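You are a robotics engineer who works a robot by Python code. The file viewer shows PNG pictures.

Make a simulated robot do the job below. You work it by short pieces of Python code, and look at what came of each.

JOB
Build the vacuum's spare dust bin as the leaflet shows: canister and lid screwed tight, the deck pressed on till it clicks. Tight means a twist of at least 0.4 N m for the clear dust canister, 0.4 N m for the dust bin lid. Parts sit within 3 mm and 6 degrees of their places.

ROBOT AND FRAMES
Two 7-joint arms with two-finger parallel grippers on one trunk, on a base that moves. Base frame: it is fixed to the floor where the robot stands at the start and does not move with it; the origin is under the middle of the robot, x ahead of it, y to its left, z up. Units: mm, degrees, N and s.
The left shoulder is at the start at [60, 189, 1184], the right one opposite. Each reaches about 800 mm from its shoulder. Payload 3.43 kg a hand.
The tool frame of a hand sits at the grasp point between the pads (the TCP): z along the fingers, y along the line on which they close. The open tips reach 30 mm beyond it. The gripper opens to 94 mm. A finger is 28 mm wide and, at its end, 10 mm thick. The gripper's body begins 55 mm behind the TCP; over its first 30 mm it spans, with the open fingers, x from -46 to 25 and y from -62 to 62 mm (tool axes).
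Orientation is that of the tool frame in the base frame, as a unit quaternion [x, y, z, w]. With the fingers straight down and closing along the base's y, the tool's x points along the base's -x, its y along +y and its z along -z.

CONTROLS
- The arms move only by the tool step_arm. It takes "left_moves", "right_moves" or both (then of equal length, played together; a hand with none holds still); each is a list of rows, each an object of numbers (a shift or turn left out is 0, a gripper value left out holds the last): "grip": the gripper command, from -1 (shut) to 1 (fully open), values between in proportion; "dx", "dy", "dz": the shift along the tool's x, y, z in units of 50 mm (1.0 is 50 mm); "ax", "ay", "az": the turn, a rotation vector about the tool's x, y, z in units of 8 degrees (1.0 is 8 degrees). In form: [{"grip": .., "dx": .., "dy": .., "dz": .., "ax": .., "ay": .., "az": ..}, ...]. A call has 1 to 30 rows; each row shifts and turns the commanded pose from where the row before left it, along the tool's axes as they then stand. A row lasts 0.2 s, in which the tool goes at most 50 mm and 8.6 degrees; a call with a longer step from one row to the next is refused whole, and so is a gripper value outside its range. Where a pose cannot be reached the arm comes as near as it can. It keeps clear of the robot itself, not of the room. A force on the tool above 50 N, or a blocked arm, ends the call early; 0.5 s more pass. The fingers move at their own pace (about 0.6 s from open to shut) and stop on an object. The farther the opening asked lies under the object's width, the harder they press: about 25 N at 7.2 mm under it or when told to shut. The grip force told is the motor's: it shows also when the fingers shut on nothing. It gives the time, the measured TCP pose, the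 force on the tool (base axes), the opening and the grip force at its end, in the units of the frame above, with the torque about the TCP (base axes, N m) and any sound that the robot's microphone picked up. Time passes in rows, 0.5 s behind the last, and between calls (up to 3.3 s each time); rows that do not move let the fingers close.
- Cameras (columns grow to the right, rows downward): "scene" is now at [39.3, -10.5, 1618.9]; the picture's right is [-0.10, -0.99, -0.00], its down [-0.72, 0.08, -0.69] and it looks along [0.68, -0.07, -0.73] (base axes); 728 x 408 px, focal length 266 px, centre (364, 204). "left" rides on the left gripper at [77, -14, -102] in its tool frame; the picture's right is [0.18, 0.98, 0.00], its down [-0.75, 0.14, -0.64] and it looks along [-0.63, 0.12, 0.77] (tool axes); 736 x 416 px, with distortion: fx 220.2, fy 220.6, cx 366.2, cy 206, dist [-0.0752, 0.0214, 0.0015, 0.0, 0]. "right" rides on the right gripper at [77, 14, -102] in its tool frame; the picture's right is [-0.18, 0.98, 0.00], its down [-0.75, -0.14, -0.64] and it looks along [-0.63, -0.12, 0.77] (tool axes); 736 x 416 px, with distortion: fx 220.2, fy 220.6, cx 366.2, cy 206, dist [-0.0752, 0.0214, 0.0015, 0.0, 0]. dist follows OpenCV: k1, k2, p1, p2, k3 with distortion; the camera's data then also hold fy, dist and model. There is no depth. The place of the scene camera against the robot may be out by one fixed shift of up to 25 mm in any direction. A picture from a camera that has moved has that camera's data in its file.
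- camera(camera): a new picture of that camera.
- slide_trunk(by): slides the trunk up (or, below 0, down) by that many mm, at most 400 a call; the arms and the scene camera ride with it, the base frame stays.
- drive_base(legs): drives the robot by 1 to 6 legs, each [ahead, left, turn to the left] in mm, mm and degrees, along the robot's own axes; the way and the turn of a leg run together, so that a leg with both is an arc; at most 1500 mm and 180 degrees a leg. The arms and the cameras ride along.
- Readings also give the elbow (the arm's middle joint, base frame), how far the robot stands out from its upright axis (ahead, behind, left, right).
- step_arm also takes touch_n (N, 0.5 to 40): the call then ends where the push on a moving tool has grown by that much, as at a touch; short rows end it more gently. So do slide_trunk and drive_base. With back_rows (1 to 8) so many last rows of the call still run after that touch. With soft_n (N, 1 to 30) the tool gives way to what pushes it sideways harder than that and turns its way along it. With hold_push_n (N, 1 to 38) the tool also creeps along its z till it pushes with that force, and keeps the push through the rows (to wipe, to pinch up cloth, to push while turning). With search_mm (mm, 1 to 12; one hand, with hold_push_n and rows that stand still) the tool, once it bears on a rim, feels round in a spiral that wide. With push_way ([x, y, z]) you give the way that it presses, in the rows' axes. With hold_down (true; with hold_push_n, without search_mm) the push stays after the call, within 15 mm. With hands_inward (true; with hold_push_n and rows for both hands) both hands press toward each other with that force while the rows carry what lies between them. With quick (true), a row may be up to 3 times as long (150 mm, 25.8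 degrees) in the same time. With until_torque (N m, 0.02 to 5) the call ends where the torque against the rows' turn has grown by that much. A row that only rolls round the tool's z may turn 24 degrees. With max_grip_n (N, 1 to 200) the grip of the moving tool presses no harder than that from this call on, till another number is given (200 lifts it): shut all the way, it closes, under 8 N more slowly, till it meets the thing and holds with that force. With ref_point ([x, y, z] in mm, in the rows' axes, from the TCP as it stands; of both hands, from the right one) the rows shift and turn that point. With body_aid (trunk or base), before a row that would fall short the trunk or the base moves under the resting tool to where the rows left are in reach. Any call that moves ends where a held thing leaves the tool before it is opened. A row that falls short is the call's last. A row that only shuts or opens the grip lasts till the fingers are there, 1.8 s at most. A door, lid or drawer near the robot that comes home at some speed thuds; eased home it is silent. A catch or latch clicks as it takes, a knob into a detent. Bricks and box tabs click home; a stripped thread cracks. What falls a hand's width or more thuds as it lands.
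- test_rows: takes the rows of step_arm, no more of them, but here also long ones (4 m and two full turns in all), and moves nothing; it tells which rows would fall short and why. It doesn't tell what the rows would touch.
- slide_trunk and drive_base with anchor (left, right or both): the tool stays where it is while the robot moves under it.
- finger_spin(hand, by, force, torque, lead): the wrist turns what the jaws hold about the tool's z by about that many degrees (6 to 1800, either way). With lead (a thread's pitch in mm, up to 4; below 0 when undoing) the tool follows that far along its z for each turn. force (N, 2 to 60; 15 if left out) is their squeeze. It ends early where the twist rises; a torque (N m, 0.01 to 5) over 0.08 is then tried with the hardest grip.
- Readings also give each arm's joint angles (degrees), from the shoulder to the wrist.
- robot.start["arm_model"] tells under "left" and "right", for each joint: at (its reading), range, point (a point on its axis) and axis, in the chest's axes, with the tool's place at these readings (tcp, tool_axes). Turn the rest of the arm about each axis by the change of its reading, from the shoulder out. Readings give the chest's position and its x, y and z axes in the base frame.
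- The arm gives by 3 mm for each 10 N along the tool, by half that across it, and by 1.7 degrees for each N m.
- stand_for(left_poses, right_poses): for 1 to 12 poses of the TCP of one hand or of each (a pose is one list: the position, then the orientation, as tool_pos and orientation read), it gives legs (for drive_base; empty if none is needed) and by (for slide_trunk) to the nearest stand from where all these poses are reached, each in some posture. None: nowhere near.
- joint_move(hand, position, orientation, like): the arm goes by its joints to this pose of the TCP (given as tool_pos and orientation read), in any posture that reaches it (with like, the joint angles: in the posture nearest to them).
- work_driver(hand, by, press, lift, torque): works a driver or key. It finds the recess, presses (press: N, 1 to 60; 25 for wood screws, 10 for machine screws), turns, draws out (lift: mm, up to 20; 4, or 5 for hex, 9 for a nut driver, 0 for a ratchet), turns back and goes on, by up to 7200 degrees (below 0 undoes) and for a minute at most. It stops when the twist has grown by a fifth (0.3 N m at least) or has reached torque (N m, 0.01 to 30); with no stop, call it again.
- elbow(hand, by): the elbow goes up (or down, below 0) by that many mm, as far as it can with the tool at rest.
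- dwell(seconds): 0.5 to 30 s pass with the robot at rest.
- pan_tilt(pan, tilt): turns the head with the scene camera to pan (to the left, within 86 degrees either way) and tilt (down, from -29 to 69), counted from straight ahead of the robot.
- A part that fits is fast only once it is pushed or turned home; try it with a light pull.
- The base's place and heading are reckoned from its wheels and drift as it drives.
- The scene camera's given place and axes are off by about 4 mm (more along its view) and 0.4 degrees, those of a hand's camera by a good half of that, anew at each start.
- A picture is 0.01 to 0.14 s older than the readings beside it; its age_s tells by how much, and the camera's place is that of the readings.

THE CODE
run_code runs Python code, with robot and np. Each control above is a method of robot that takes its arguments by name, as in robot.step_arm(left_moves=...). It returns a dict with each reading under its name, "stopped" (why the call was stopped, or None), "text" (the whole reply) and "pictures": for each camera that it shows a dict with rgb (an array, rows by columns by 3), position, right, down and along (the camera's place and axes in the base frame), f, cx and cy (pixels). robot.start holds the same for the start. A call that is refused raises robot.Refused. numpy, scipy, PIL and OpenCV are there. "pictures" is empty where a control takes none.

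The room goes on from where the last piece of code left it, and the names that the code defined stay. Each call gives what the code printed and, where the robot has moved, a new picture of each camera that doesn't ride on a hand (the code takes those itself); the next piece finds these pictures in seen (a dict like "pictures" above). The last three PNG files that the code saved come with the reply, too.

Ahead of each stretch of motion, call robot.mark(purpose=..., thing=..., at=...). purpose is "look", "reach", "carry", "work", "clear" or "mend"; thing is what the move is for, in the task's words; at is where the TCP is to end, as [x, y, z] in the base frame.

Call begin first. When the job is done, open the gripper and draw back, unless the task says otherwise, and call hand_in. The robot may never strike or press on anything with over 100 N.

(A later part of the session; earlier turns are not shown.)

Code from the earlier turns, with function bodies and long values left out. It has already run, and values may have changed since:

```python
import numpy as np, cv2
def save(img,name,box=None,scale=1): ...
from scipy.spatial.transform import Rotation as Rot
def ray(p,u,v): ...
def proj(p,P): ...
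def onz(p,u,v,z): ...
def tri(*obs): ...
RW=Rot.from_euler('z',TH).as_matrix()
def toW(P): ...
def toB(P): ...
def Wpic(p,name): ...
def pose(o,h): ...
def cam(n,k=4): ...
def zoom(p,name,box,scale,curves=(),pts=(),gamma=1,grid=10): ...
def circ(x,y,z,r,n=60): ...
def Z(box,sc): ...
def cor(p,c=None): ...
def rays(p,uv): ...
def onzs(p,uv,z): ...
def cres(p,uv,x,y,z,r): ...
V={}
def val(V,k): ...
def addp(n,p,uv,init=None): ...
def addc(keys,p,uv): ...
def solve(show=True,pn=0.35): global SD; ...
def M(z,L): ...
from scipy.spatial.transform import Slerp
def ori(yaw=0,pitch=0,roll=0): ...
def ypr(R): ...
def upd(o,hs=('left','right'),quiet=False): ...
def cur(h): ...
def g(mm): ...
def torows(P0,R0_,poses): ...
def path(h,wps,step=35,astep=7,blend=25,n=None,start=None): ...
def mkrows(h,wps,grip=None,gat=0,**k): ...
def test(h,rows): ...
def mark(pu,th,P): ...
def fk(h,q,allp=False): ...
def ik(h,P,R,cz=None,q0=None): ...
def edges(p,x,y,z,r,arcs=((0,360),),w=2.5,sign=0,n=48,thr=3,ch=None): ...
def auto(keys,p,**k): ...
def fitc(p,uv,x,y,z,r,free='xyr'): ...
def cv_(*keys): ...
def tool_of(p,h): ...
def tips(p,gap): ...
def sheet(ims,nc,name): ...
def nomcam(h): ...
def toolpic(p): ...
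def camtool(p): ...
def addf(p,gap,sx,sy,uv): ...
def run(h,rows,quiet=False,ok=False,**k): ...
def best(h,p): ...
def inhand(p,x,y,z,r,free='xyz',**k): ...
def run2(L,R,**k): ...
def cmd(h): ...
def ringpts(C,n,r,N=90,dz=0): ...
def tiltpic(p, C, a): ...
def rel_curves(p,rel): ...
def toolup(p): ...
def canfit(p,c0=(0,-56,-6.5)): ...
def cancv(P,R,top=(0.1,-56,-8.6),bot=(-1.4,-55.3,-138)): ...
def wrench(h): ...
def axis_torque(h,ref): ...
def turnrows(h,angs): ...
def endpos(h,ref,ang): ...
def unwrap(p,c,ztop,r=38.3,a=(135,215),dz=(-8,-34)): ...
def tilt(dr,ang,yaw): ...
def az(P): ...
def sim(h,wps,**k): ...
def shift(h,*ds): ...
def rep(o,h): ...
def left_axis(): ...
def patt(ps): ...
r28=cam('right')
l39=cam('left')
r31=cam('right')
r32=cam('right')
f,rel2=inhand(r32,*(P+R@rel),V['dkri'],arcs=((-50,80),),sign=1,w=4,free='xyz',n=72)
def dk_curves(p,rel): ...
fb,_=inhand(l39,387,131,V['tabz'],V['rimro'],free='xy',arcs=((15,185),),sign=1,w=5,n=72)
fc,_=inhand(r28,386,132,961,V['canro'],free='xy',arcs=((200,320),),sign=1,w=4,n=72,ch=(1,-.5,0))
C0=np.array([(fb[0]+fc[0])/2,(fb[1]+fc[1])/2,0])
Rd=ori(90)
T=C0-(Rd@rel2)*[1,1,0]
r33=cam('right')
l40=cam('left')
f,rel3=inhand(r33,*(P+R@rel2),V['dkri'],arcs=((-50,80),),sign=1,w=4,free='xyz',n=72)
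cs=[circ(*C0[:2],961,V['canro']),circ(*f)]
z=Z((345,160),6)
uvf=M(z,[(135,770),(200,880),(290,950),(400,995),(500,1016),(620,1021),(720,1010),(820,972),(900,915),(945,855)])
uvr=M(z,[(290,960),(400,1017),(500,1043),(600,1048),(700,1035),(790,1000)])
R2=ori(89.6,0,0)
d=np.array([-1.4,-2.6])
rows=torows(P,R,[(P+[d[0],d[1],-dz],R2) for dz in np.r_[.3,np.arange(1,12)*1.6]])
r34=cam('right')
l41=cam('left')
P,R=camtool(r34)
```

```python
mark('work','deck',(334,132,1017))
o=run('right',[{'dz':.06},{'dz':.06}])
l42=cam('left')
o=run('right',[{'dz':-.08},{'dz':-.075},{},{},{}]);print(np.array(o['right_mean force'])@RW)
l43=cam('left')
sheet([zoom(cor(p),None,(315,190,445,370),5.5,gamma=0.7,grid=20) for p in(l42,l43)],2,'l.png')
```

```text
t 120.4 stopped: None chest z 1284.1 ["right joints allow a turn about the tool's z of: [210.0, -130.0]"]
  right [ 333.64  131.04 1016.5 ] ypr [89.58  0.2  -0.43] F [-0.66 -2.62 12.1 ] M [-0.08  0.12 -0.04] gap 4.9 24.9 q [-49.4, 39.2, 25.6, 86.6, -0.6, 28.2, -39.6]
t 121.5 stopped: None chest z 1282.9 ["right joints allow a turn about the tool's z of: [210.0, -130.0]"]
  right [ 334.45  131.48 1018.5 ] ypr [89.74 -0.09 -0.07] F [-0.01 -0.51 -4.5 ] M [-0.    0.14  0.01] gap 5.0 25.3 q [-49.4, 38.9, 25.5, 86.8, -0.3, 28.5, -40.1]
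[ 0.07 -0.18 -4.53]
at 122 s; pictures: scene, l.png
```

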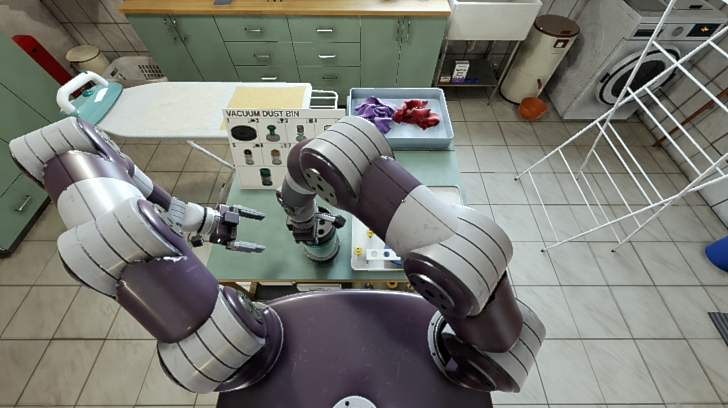

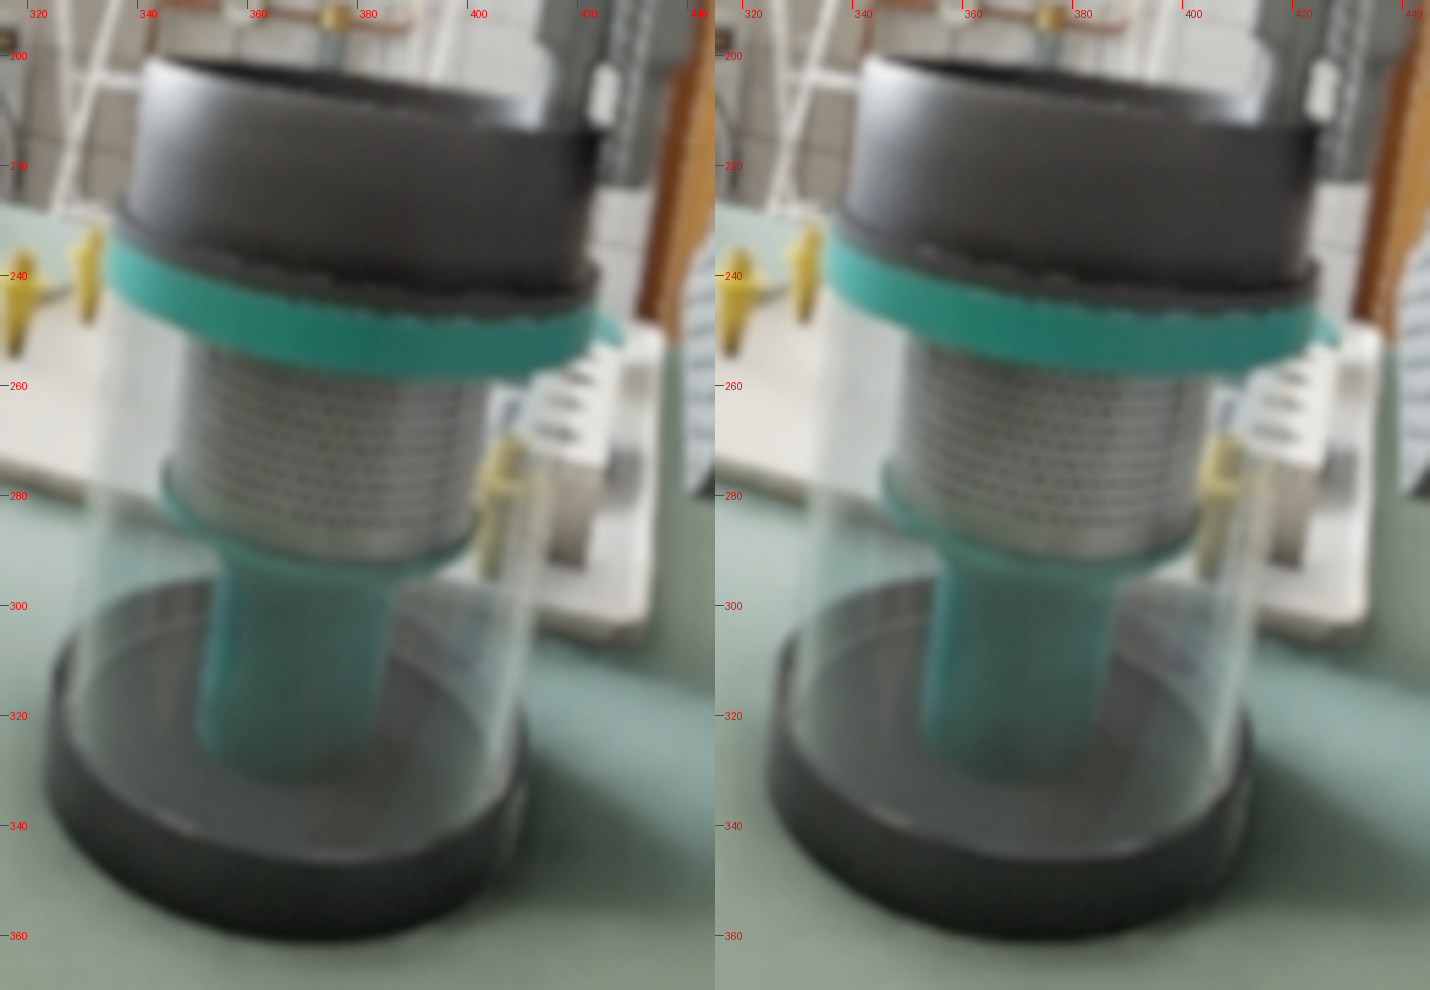

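```python
CONE={n:np.array([V[n+'topx'],V[n+'topy'],0]) for n in 'ABCD'};print(CONE,[round(V[n+'topz'],1) for n in 'ABCD'])
for n in 'CD':
    for pt in(0,6,10): print(n,pt,ik('right',CONE[n]+[0,0,900],ori(0,pt),q0=[0,70,10,50,0,40,0]))
mark('clear','deck',(334,132,1060))
run('right',[{'dz':.05},{'grip':g(22)}])
r35=cam('right');P,R=camtool(r35)
ft,_=inhand(r35,*(P+R@rel3),V['dkri'],arcs=((-50,70),(215,300)),sign=1,w=3.5,free='xyz',n=72)
mark('reach','small cone',CONE['A']+[0,0,900])
P,R=best('right',r35)
rows=mkrows('right',[(P+[0,0,45],R),((345,20,1060),ori(70)),(CONE['A']+[0,0,1000],ori(62)),(CONE['A']+[0,0,925],ori(60))],step=32,blend=12,start=(P,R),grip=g(30),gat=.4)
test('right',rows)
```

```text
{'A': array([352.8 ,   5.93,   0.  ]), 'B': array([418.86, -34.95,   0.  ]), 'C': array([602.76, -93.35,   0.  ]), 'D': array([ 603.63, -168.12,    0.  ])} [np.float64(879.8), np.float64(880.0), np.float64(881.3), np.float64(879.4)]
C 0 (array([-10.,  90.,   2.,  35.,   0.,  53.,  10.]), 0.0)
C 6 (array([-10.,  81.,  10.,  44.,  -2.,  39.,  12.]), 0.0)
C 10 (array([-11.,  77.,  13.,  48.,  -3.,  31.,  13.]), 0.0)
D 0 (array([-2., 87.,  5., 39.,  0., 50.,  2.]), 0.0)
D 6 (array([-2., 79., 11., 47., -0., 37.,  3.]), 0.0)
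D 10 (array([-2., 75., 15., 51., -1., 29.,  3.]), 0.0)
t 122.2 stopped: None chest z 1283.1 ["right joints allow a turn about the tool's z of: [210.0, -130.0]"]
  right [ 336.22  131.62 1016.9 ] ypr [89.74  0.39 -0.12] F [-0.33 -1.06 -0.5 ] M [-0.01 -0.01  0.01] gap 22.0 0.1 q [-49.2, 39.1, 25.7, 86.8, 0.5, 28.0, -40.9]
fit (array([ 384.45,  131.16, 1004.12,   51.95]), 0.3, 41) in tool [  1.3  -50.33  14.22]
TEST every row is in reach
at 122 s; pictures: scene
```

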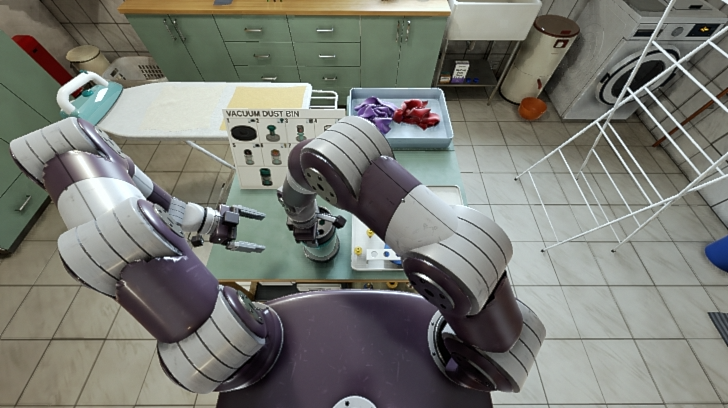

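```python
DK=np.array([385.3,131.3,1003.5])
run('right',rows)
def conefit(p,n,show=None):
    # the dark bore of the tube's top, and the rim of the collar
    c=np.array(n,float);q=cor(p);uv0=proj(q,c)[0];img=p['rgb'].astype(float)
    u=edges(p,c[0],c[1],c[2]-14,14,sign=-1,w=4.5,ch=(.5,.5,-1),thr=6);ff=fitc(p,u,c[0],c[1],c[2]-14,14,'xyr')
    u=edges(p,ff[0][0],ff[0][1],c[2],3,sign=1,w=2.5,n=24,ch=(.5,.5,0),thr=6);ft=fitc(p,u,c[0],c[1],c[2],3,'xyr')
    P,R=camtool(p);print('collar',ff,'bore',ft,'TCP',P,ypr(R))
    if show:
        b=(int(uv0[0])-55,int(uv0[1])-40,int(uv0[0])+55,int(uv0[1])+50)
        zoom(q,show,b,9,grid=20,curves=[circ(*ff[0],30),circ(*ft[0],12)])
    return ft[0][:3],ff[0]
r36=cam('right');ct,cf=conefit(r36,CONE['A']+[0,0,880.3],'r.png')
```

```text
t 124.9 stopped: None chest z 1284.1 ["right joints allow a turn about the tool's z of: [190.0, -140.0]"]
  right [353.7    4.48 924.9 ] ypr [60.24 -0.09  0.07] F [-0.47  0.2  -0.1 ] M [ 0.01 -0.01 -0.01] gap 29.9 0.0 q [-33.2, 43.5, 36.4, 90.8, -0.1, 9.2, -26.9]
collar (array([351.43,   6.46, 866.3 ,  13.75]), 0.24, 48) bore (array([351.23,   6.06, 880.3 ,   3.19]), 0.05, 24) TCP [352.72   5.94 926.02] [60.3  -0.2   0.05]
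at 125 s; pictures: scene, r.png
```

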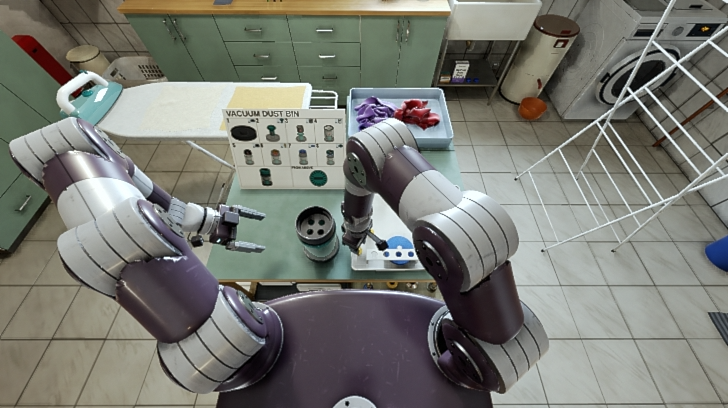

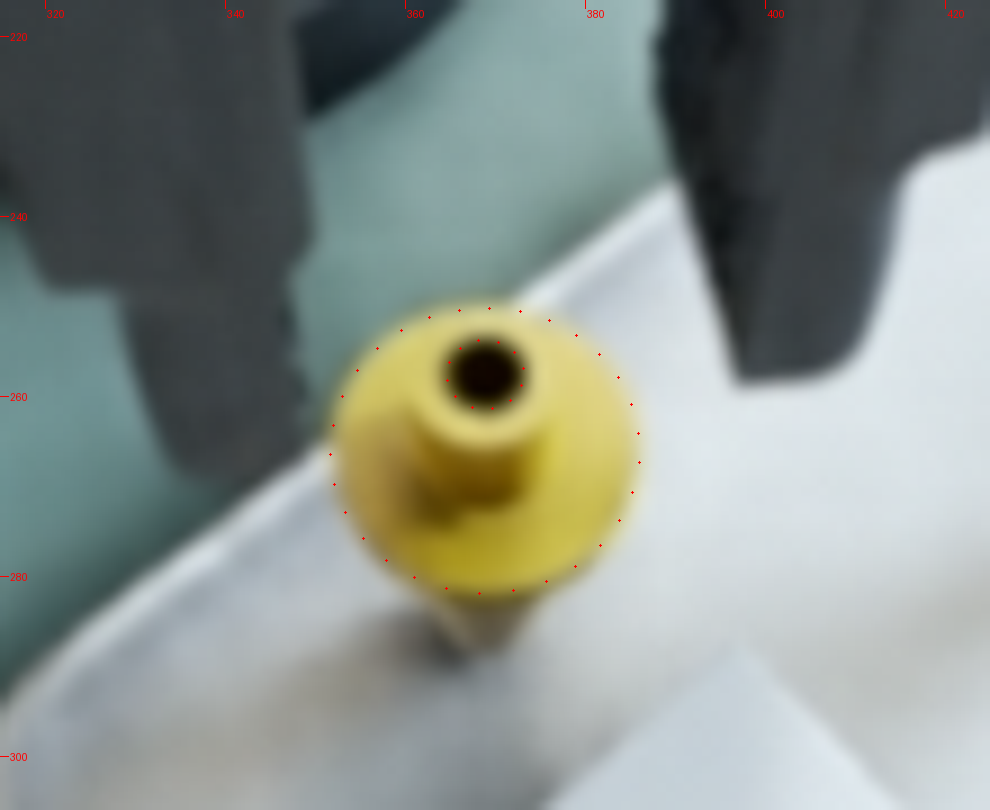

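```python
def pick_cone(p,ct,cf,Rg,zg=899.5):
    Pc=camtool(p)[0];P,R=best('right',p);d=(ct[:2]+cf[:2])/2-Pc[:2]
    off=-(Rg@[0,0,24])*[1,1,0];T=np.r_[P[:2]+d,0]+off
    run('right',torows(P,R,[(T+[0,0,zz],Rg) for zz in(P[2]-5,zg+10,zg+3,zg)]),quiet=True)
    a=cam('right');c1,f1=conefit(a,np.r_[camtool(a)[0][:2]-off[:2],880.3])
    Pa,Ra=camtool(a);e=Ra.T@(c1-Pa);print('tube top in tool',e)
    if abs(e[1])>1.5: return a,None,e
    run('right',[{'grip':-1}],max_grip_n=12)
    mark('carry','small cone',DK)
    run('right',shift('right',[0,0,6],[0,0,10]))
    b=cam('right');Pb,Rb=camtool(b);c2,f2=conefit(b,Pb+Rb@e);print('tube top in tool',Rb.T@(c2-Pb))
    sheet([zoom(cor(x),None,(320,205,420,300),7,grid=20) for x in(a,b)],2,'r.png')
    return a,b,Rb.T@(c2-Pb)
a,b,e=pick_cone(r36,ct,cf,ori(60))
```

```text
collar (array([351.77,   6.81, 866.3 ,  13.8 ]), 1.12, 45) bore (array([351.56,   6.39, 880.3 ,   3.35]), 0.06, 24) TCP [351.37   6.83 899.92] [59.84 -0.04 -0.28]
tube top in tool [ 0.28 -0.3  19.62]
t 127.8 stopped: None chest z 1284.1 ["right joints allow a turn about the tool's z of: [190.0, -150.0]"]
  right [353.02   5.13 899.  ] ypr [59.99 -0.04 -0.25] F [-0.66  0.24 -0.5 ] M [-0.02 -0.02  0.  ] gap 11.9 10.2 q [-33.6, 48.4, 36.6, 87.8, -1.5, 7.0, -24.9]
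t 128.7 stopped: None chest z 1284.1 ["right joints allow a turn about the tool's z of: [190.0, -150.0]"]
  right [350.77   6.54 915.7 ] ypr [59.99 -0.2  -0.28] F [ 0.04  0.2  -0.5 ] M [ 0.01 -0.01 -0.02] gap 11.9 10.1 q [-33.7, 45.5, 36.3, 89.9, -1.7, 8.3, -24.6]
collar (array([349.98,   7.54, 882.15,  15.42]), 0.93, 11) bore (array([350.32,   6.33, 896.15,   3.61]), 0.78, 11) TCP [351.37   6.94 915.76] [59.98 -0.29 -0.21]
tube top in tool [ 0.96  0.68 19.62]
at 129 s; pictures: scene, r.png
```

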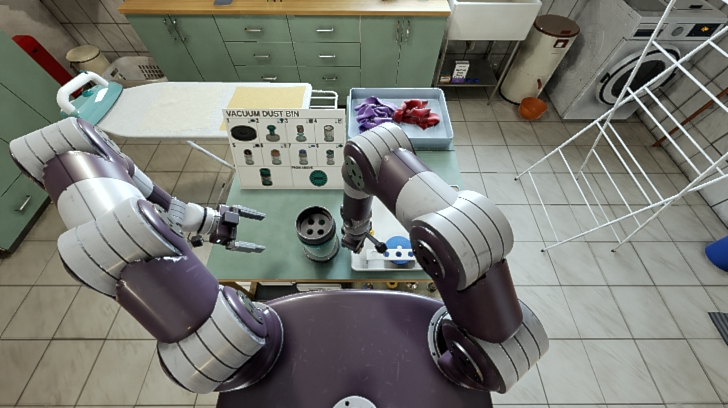

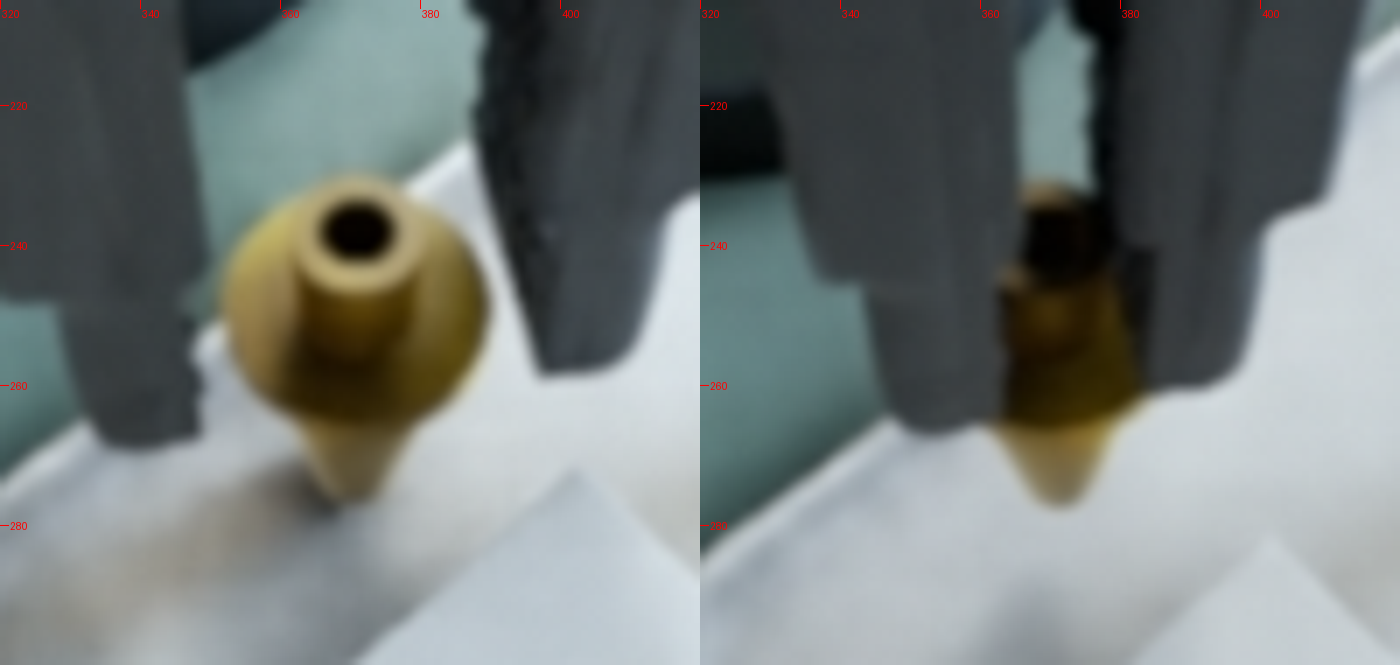

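```python
HOLE={k:DK*[1,1,0]+[16.1*a,16.1*b,0] for k,(a,b) in dict(NR=(-1,-1),NL=(-1,1),FR=(1,-1),FL=(1,1)).items()}
def carry_cone(b,hole,Rg,zh=1050):
    P,R=best('right',b);T=HOLE[hole]-(Rg@[0,0,24])*[1,1,0]
    d=(P-DK)*[1,1,0];u=d/np.linalg.norm(d);E=DK*[1,1,0]+u*100
    Rm=Slerp([0,1],Rot.from_matrix([R,Rg]))(.8).as_matrix()
    mark('carry','small cone',T+[0,0,1004])
    rows=mkrows('right',[(P+[0,0,45],R),(E+[0,0,1097],Rm),(T+[0,0,1097],Rg),(T+[0,0,zh],Rg)],step=32,blend=14,start=(P,R))
    assert test('right',rows).startswith('every')
    run('right',rows);return cam('right')
def holefit(p,show='r.png'):
    ft,_=inhand(p,*DK,V['dkri'],arcs=((ypr(camtool(p)[1])[0]+70,ypr(camtool(p)[1])[0]+290),),sign=1,w=3.5,free='xy',n=72)
    P,R=camtool(p);tip=P+R@[0,0,24]+[0,0,-50]
    cs=[circ(*ft)]+[circ(*(h+ft[:3]-DK)[:2],968.5,10,24) for h in HOLE.values()]
    zoom(cor(p),show,(280,170,460,340),6.5,grid=20,gamma=.6,curves=cs,pts=[tip]);return ft
r37=carry_cone(b,'NR',ori(45));ft=holefit(r37)
```

```text
TEST every row is in reach
t 131.7 stopped: None chest z 1284.1 ["right joints allow a turn about the tool's z of: [170.0, -170.0]"]
  right [ 368.75  112.51 1049.6 ] ypr [44.69  0.41  0.04] F [ 0.25 -0.77  0.3 ] M [0.   0.02 0.02] gap 11.8 10.2 q [-44.2, 36.3, 23.8, 86.2, -0.1, 33.2, -0.4]
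fit (array([ 387.  ,  132.09, 1003.5 ,   51.95]), 0.41, 32) in tool [-24.33   1.08  46.89]
at 132 s; pictures: scene, r.png
```

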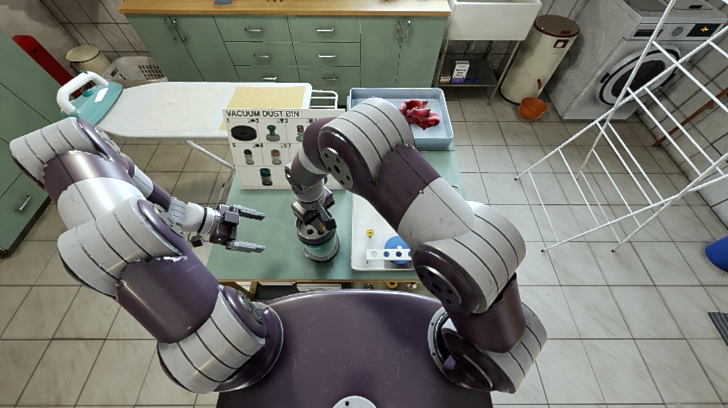

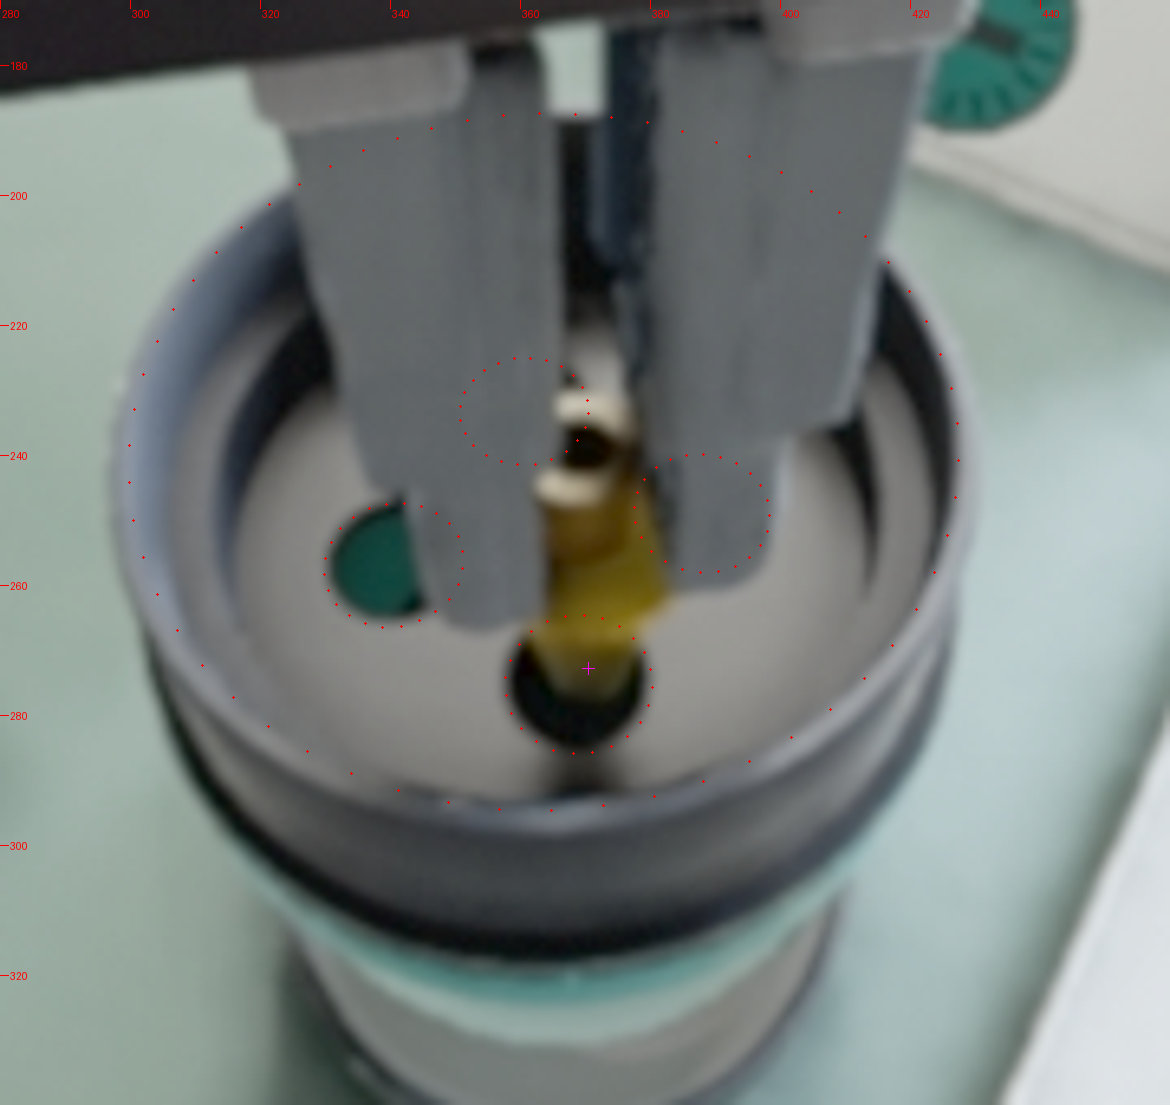

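```python
def insert_cone(p,ft,hole,Rg,ex=0.3):
    Pc,Rc=camtool(p);P,R=best('right',p);d=((HOLE[hole]+ft[:3]-DK)-(Pc+Rg@[ex,0,24]))*[1,1,0];print('corr',d)
    T=(P+d)*[1,1,0];zs=[z_ for z_ in np.arange(P[2]-4,1009,-5)]+[1007.5,1005.5,1004,1002.5,1001,999.5]
    o=run('right',torows(P,R,[(T+[0,0,z_],Rg) for z_ in zs]),touch_n=3)
    return cam('right')
r38=insert_cone(r37,ft,'NR',ori(45))
zoom(cor(r38),'r.png',(270,150,470,320),6,grid=20,gamma=.6)
```

```text
corr [ 0.81  2.14 -0.  ]
t 135.0 stopped: stopped in row 14 (right hand): the force on the tool changed by as much as was asked; the commanded pose now lies on the row's line, as far along as the tool got chest z 1284.1 ["right joints allow a turn about the tool's z of: [170.0, -170.0]", "stopped in row 14 (right hand): the force on the tool changed by as much as was asked; the commanded pose now lies on the row's line, as far along as the tool got"]
  right [ 370.52  116.02 1002.6 ] ypr [45.1  -0.15  0.21] F [0.42 0.52 0.3 ] M [-0.02 -0.05  0.03] gap 11.8 10.5 q [-44.2, 43.1, 25.2, 82.3, 0.5, 29.4, -1.3]
at 135 s; pictures: scene, r.png
```

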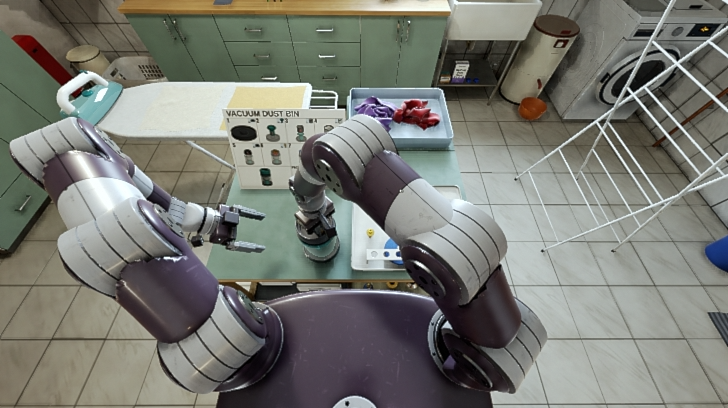

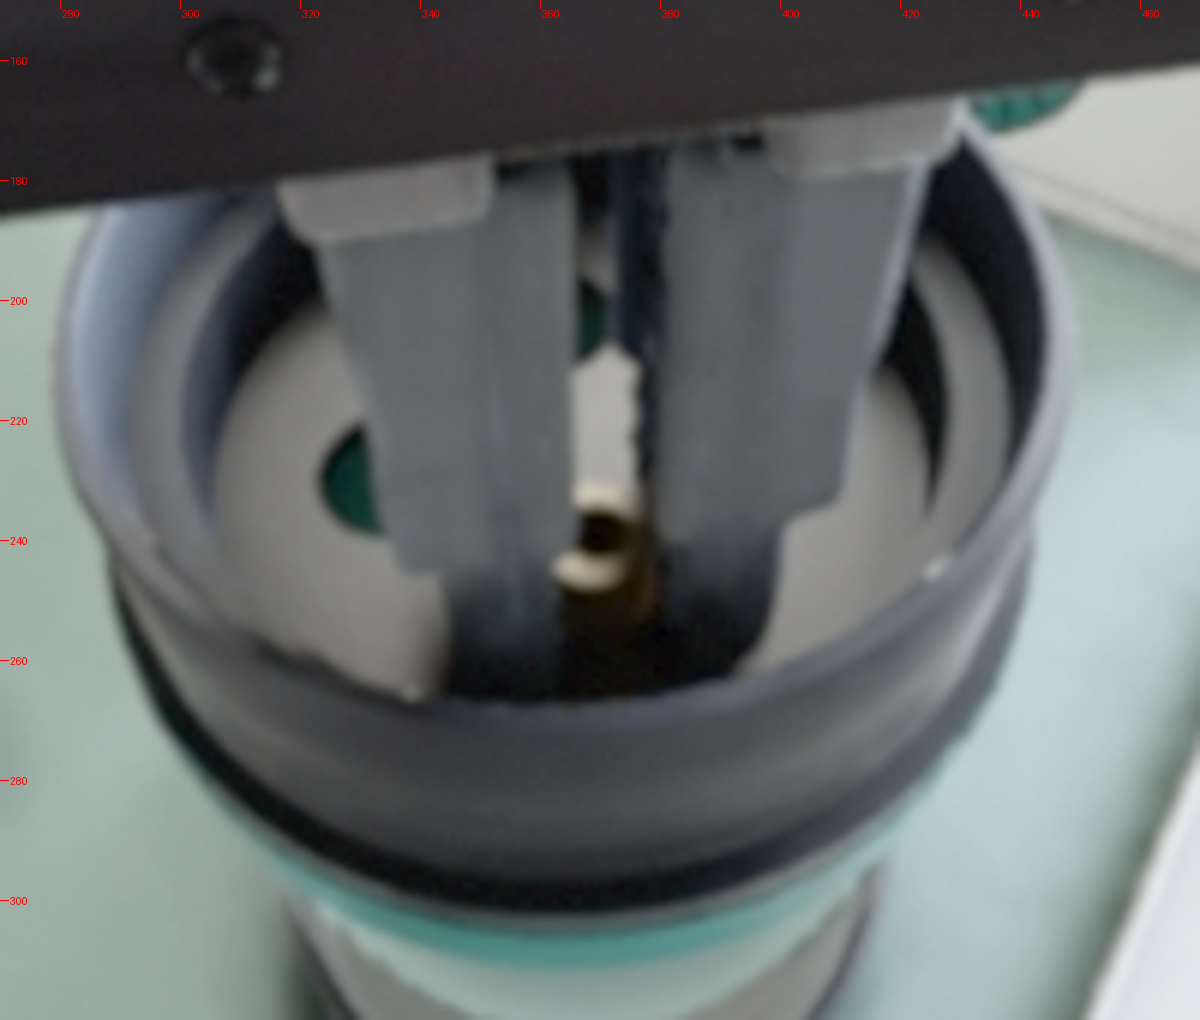

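```python
def leave_to(T,Rg,thing,zg,zh=925,grip=g(30)):
    P,R=cur('right');mark('clear','small cone',P+[0,0,50])
    run('right',[{'grip':g(19)}],quiet=True)
    mark('reach',thing,T+[0,0,zg])
    P,R=cur('right');d=(T-DK)*[1,1,0];E=DK*[1,1,0]+d/np.linalg.norm(d)*100
    Rm=Slerp([0,1],Rot.from_matrix([R,Rg]))(.4).as_matrix()
    rows=mkrows('right',[(P+[0,0,52],R),(E+[0,0,1056],Rm),(T+[0,0,zh+35],Rg),(T+[0,0,zh],Rg)],step=34,blend=11,grip=grip,gat=.45)
    assert test('right',rows).startswith('every')
    run('right',rows);return cam('right')
r39=leave_to(CONE['B'],ori(0),'small cone',899.5)
ct,cf=conefit(r39,CONE['B']+[0,0,880.3],'r0.png')
a,b,e=pick_cone(r39,ct,cf,ori(0))
s9=cam('scene');zoom(cor(s9),'s.png',(290,200,345,250),14,gamma=.6)
```

```text
TEST every row is in reach
t 138.1 stopped: None chest z 1284.1 ["right joints allow a turn about the tool's z of: [150.0, -190.0]"]
  right [420.47 -35.31 924.3 ] ypr [-0.21  0.11 -0.01] F [0.52 0.5  0.6 ] M [ 0.01 -0.01 -0.05] gap 29.9 0.1 q [-22.9, 48.3, 32.5, 83.5, 0.1, 15.4, 23.0]
collar (array([419.06, -33.77, 866.3 ,  13.51]), 1.07, 47) bore (array([418.85, -33.79, 880.3 ,   3.24]), 0.05, 24) TCP [420.51 -34.73 924.02] [-0.19  0.1   0.09]
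collar (array([417.01, -34.32, 866.3 ,  13.74]), 1.48, 46) bore (array([416.94, -34.25, 880.3 ,   3.28]), 0.07, 24) TCP [415.85 -34.31 901.02] [ 0.38  0.01 -0.03]
tube top in tool [-1.08  0.07 20.72]
t 140.9 stopped: None chest z 1284.1 ["right joints allow a turn about the tool's z of: [150.0, -190.0]"]
  right [417.85 -33.73 899.5 ] ypr [0.37 0.35 0.08] F [ 0.09 -0.53 -0.1 ] M [ 0.02 -0.02 -0.01] gap 12.2 9.9 q [-23.1, 52.4, 32.8, 80.7, 0.0, 13.8, 22.8]
t 141.8 stopped: None chest z 1284.1 ["right joints allow a turn about the tool's z of: [150.0, -190.0]"]
  right [417.93 -33.34 917.  ] ypr [ 0.37  0.34 -0.04] F [-0.55 -0.19  0.1 ] M [-0.02 -0.01  0.01] gap 12.2 9.5 q [-23.2, 49.4, 32.7, 82.8, -0.4, 14.8, 23.2]
collar (array([420.07, -31.26, 883.08,  16.26]), 1.26, 14) bore (array([420.13, -32.83, 897.08,   3.76]), 0.19, 8) TCP [418.87 -34.81 917.79] [ 0.41  0.19 -0.13]
tube top in tool [-1.2   2.01 20.72]
at 142 s; pictures: scene, r0.png, r.png, s.png
```

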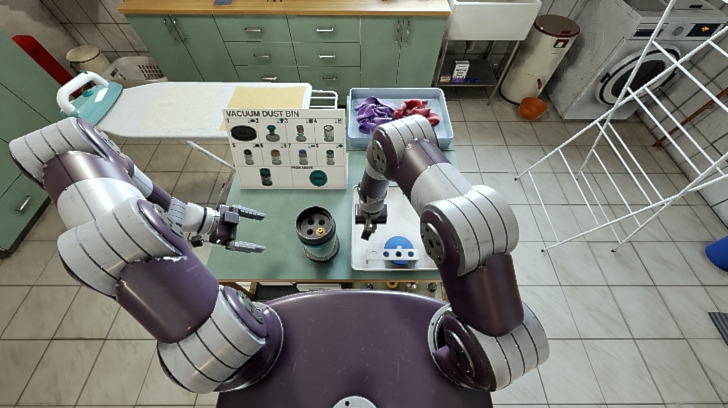

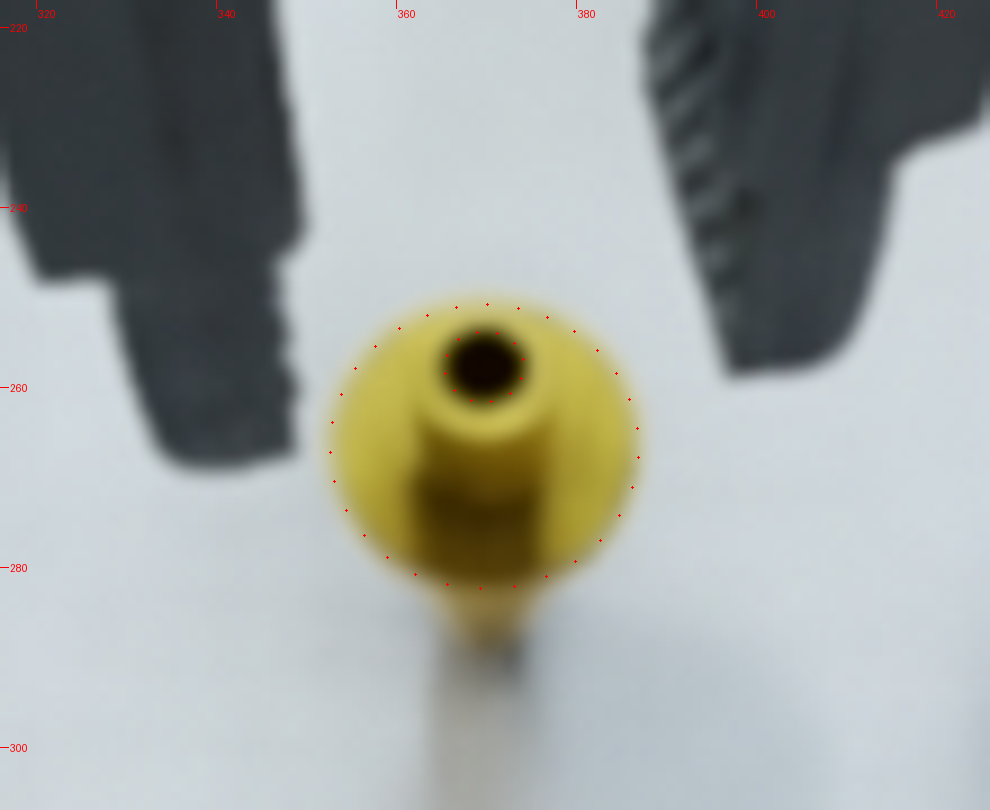

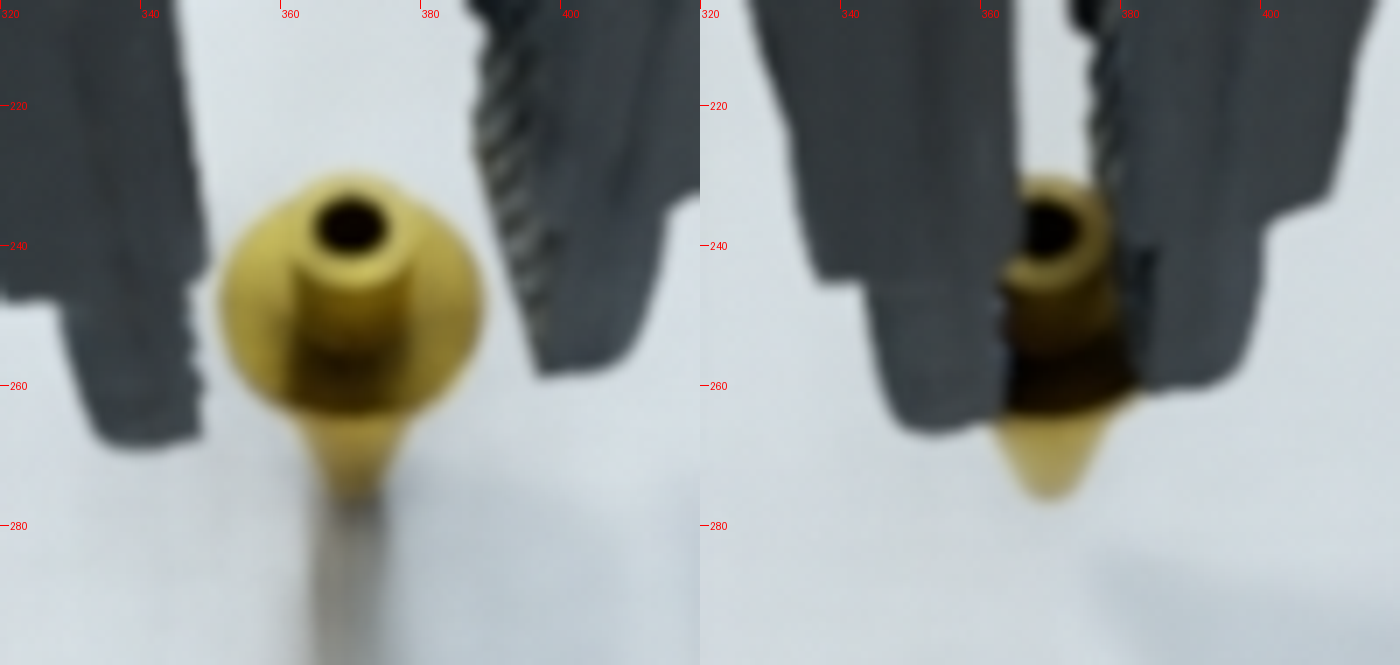

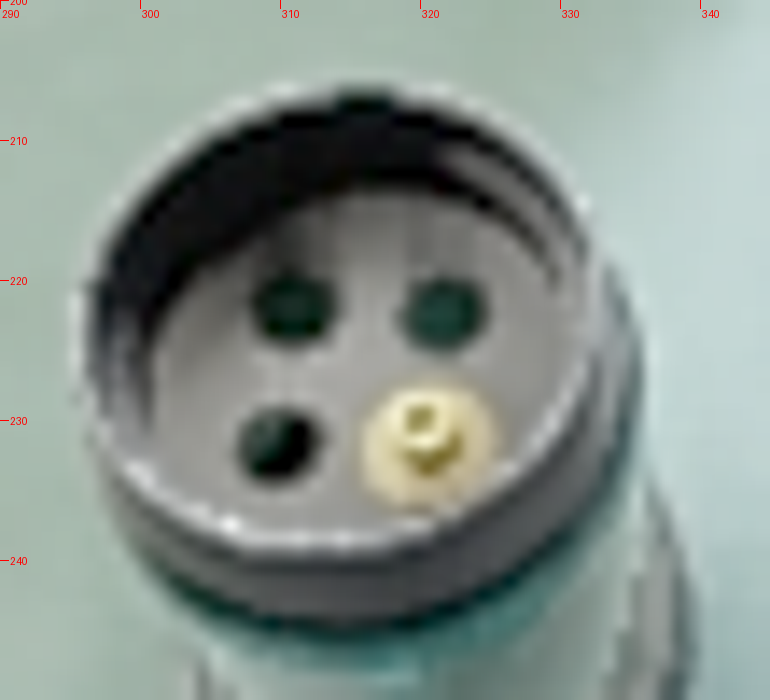

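```python
DK=np.array([385.8,131.8,1003.0]);HOLE={k:DK*[1,1,0]+[16.1*a_,16.1*b_,0] for k,(a_,b_) in dict(NR=(-1,-1),NL=(-1,1),FR=(1,-1),FL=(1,1)).items()}
r40=carry_cone(b,'NL',ori(-45));ft=holefit(r40)
```

```text
TEST every row is in reach
t 144.9 stopped: None chest z 1284.1 ["right joints allow a turn about the tool's z of: [80.0, -260.0]"]
  right [ 370.41  147.64 1048.8 ] ypr [-45.27  -0.22  -0.07] F [ 1.19 -0.15  0.9 ] M [-0.01 -0.02  0.02] gap 12.1 12.2 q [-47.1, 40.7, 22.1, 79.2, 0.4, 38.0, 92.1]
fit (array([ 387.79,  133.11, 1003.  ,   51.95]), 0.46, 33) in tool [-22.45   2.34  45.77]
at 145 s; pictures: scene, r.png
```

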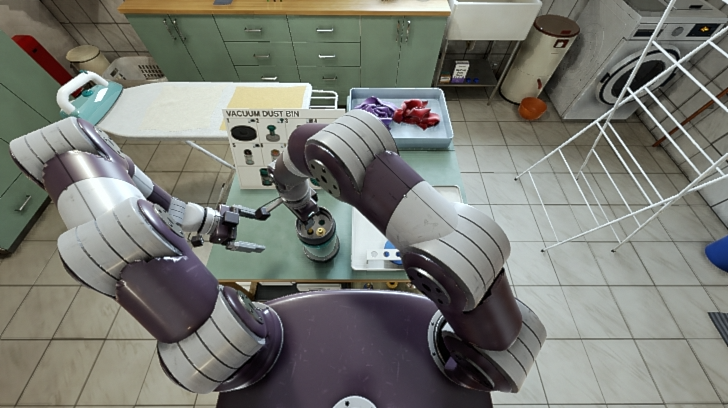

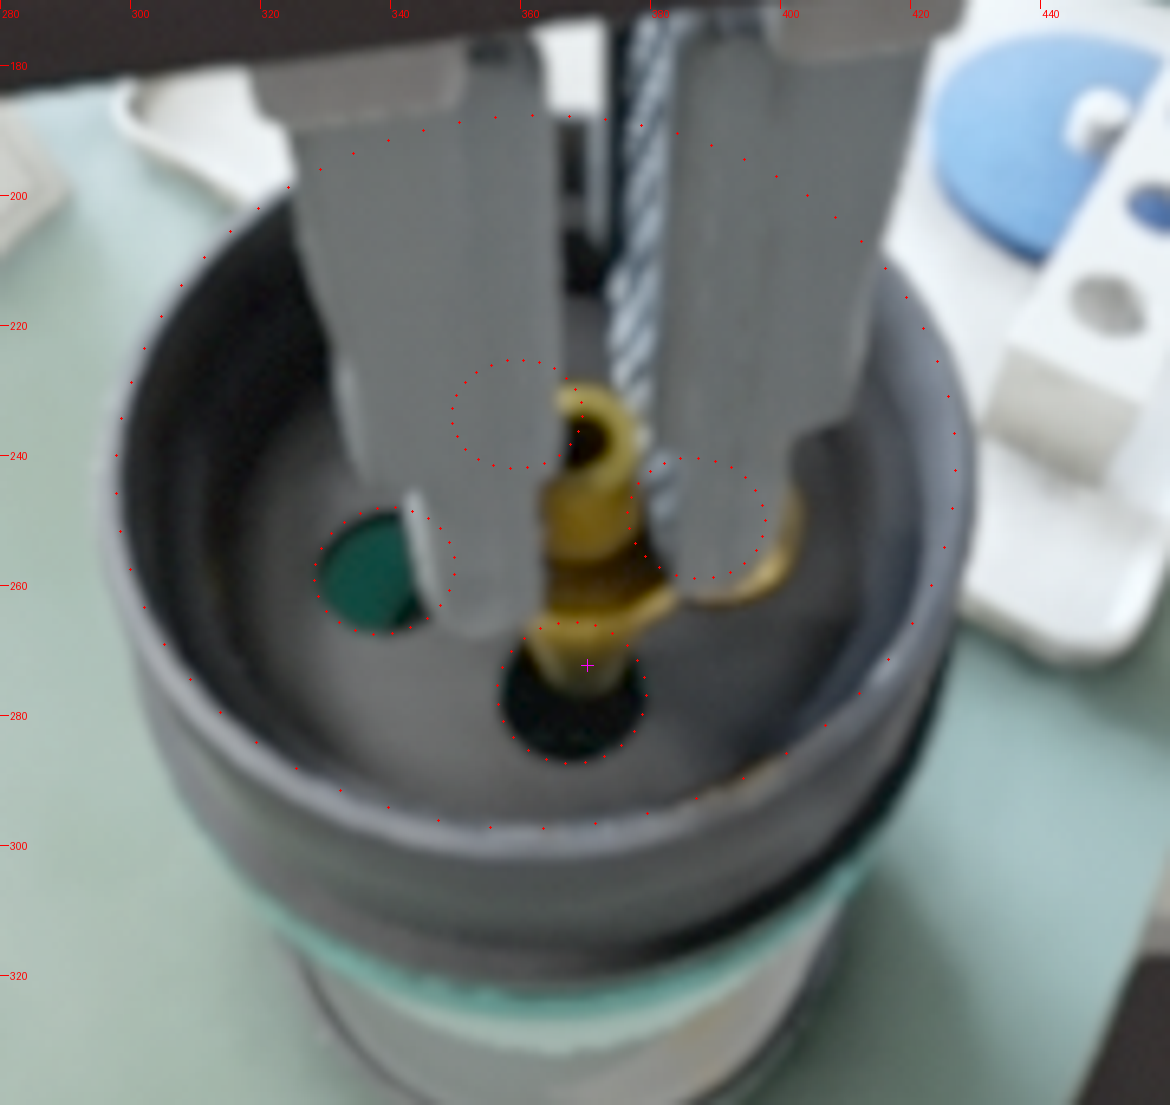

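```python
r41=insert_cone(r40,ft,'NL',ori(-45),ex=-0.8)
zoom(cor(r41),'r1.png',(270,150,470,320),5,grid=20,gamma=.6)
assert best('right',r41)[0][2]<1005.5
r42=leave_to(CONE['C']+[-1.7,.3,0],ori(-10,4),'small cone',900)
ct,cf=conefit(r42,CONE['C']+[0,0,880.5],'r0.png')
s9=cam('scene');zoom(cor(s9),'s.png',(290,200,345,250),14,gamma=.6)
```

```text
corr [ 0.57  2.43 -0.  ]
t 148.2 stopped: stopped in row 14 (right hand): the force on the tool changed by as much as was asked; the commanded pose now lies on the row's line, as far along as the tool got chest z 1284.1 ["right joints allow a turn about the tool's z of: [80.0, -260.0]", "stopped in row 14 (right hand): the force on the tool changed by as much as was asked; the commanded pose now lies on the row's line, as far along as the tool got"]
  right [ 370.94  149.16 1003.4 ] ypr [-44.66   0.19   0.17] F [-0.35 -1.15  0.  ] M [-0.02  0.01  0.  ] gap 12.1 12.5 q [-47.4, 46.7, 23.5, 76.0, -0.3, 33.6, 92.4]
TEST every row is in reach
t 152.3 stopped: None chest z 1283.3 ["right joints allow a turn about the tool's z of: [150.0, -190.0]"]
  right [600.66 -94.67 923.8 ] ypr [-9.97  3.67  0.28] F [-0.2   0.04  0.4 ] M [ 0.01 -0.    0.  ] gap 30.0 0.2 q [-10.2, 76.1, 11.9, 46.3, -1.6, 42.1, 21.4]
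collar (array([603.7 , -92.78, 866.5 ,  14.15]), 1.29, 46) bore (array([603.17, -92.77, 880.5 ,   3.2 ]), 0.04, 24) TCP [597.87 -93.98 925.25] [-10.05   3.62   0.16]
at 152 s; pictures: scene, r1.png, r0.png, s.png
```

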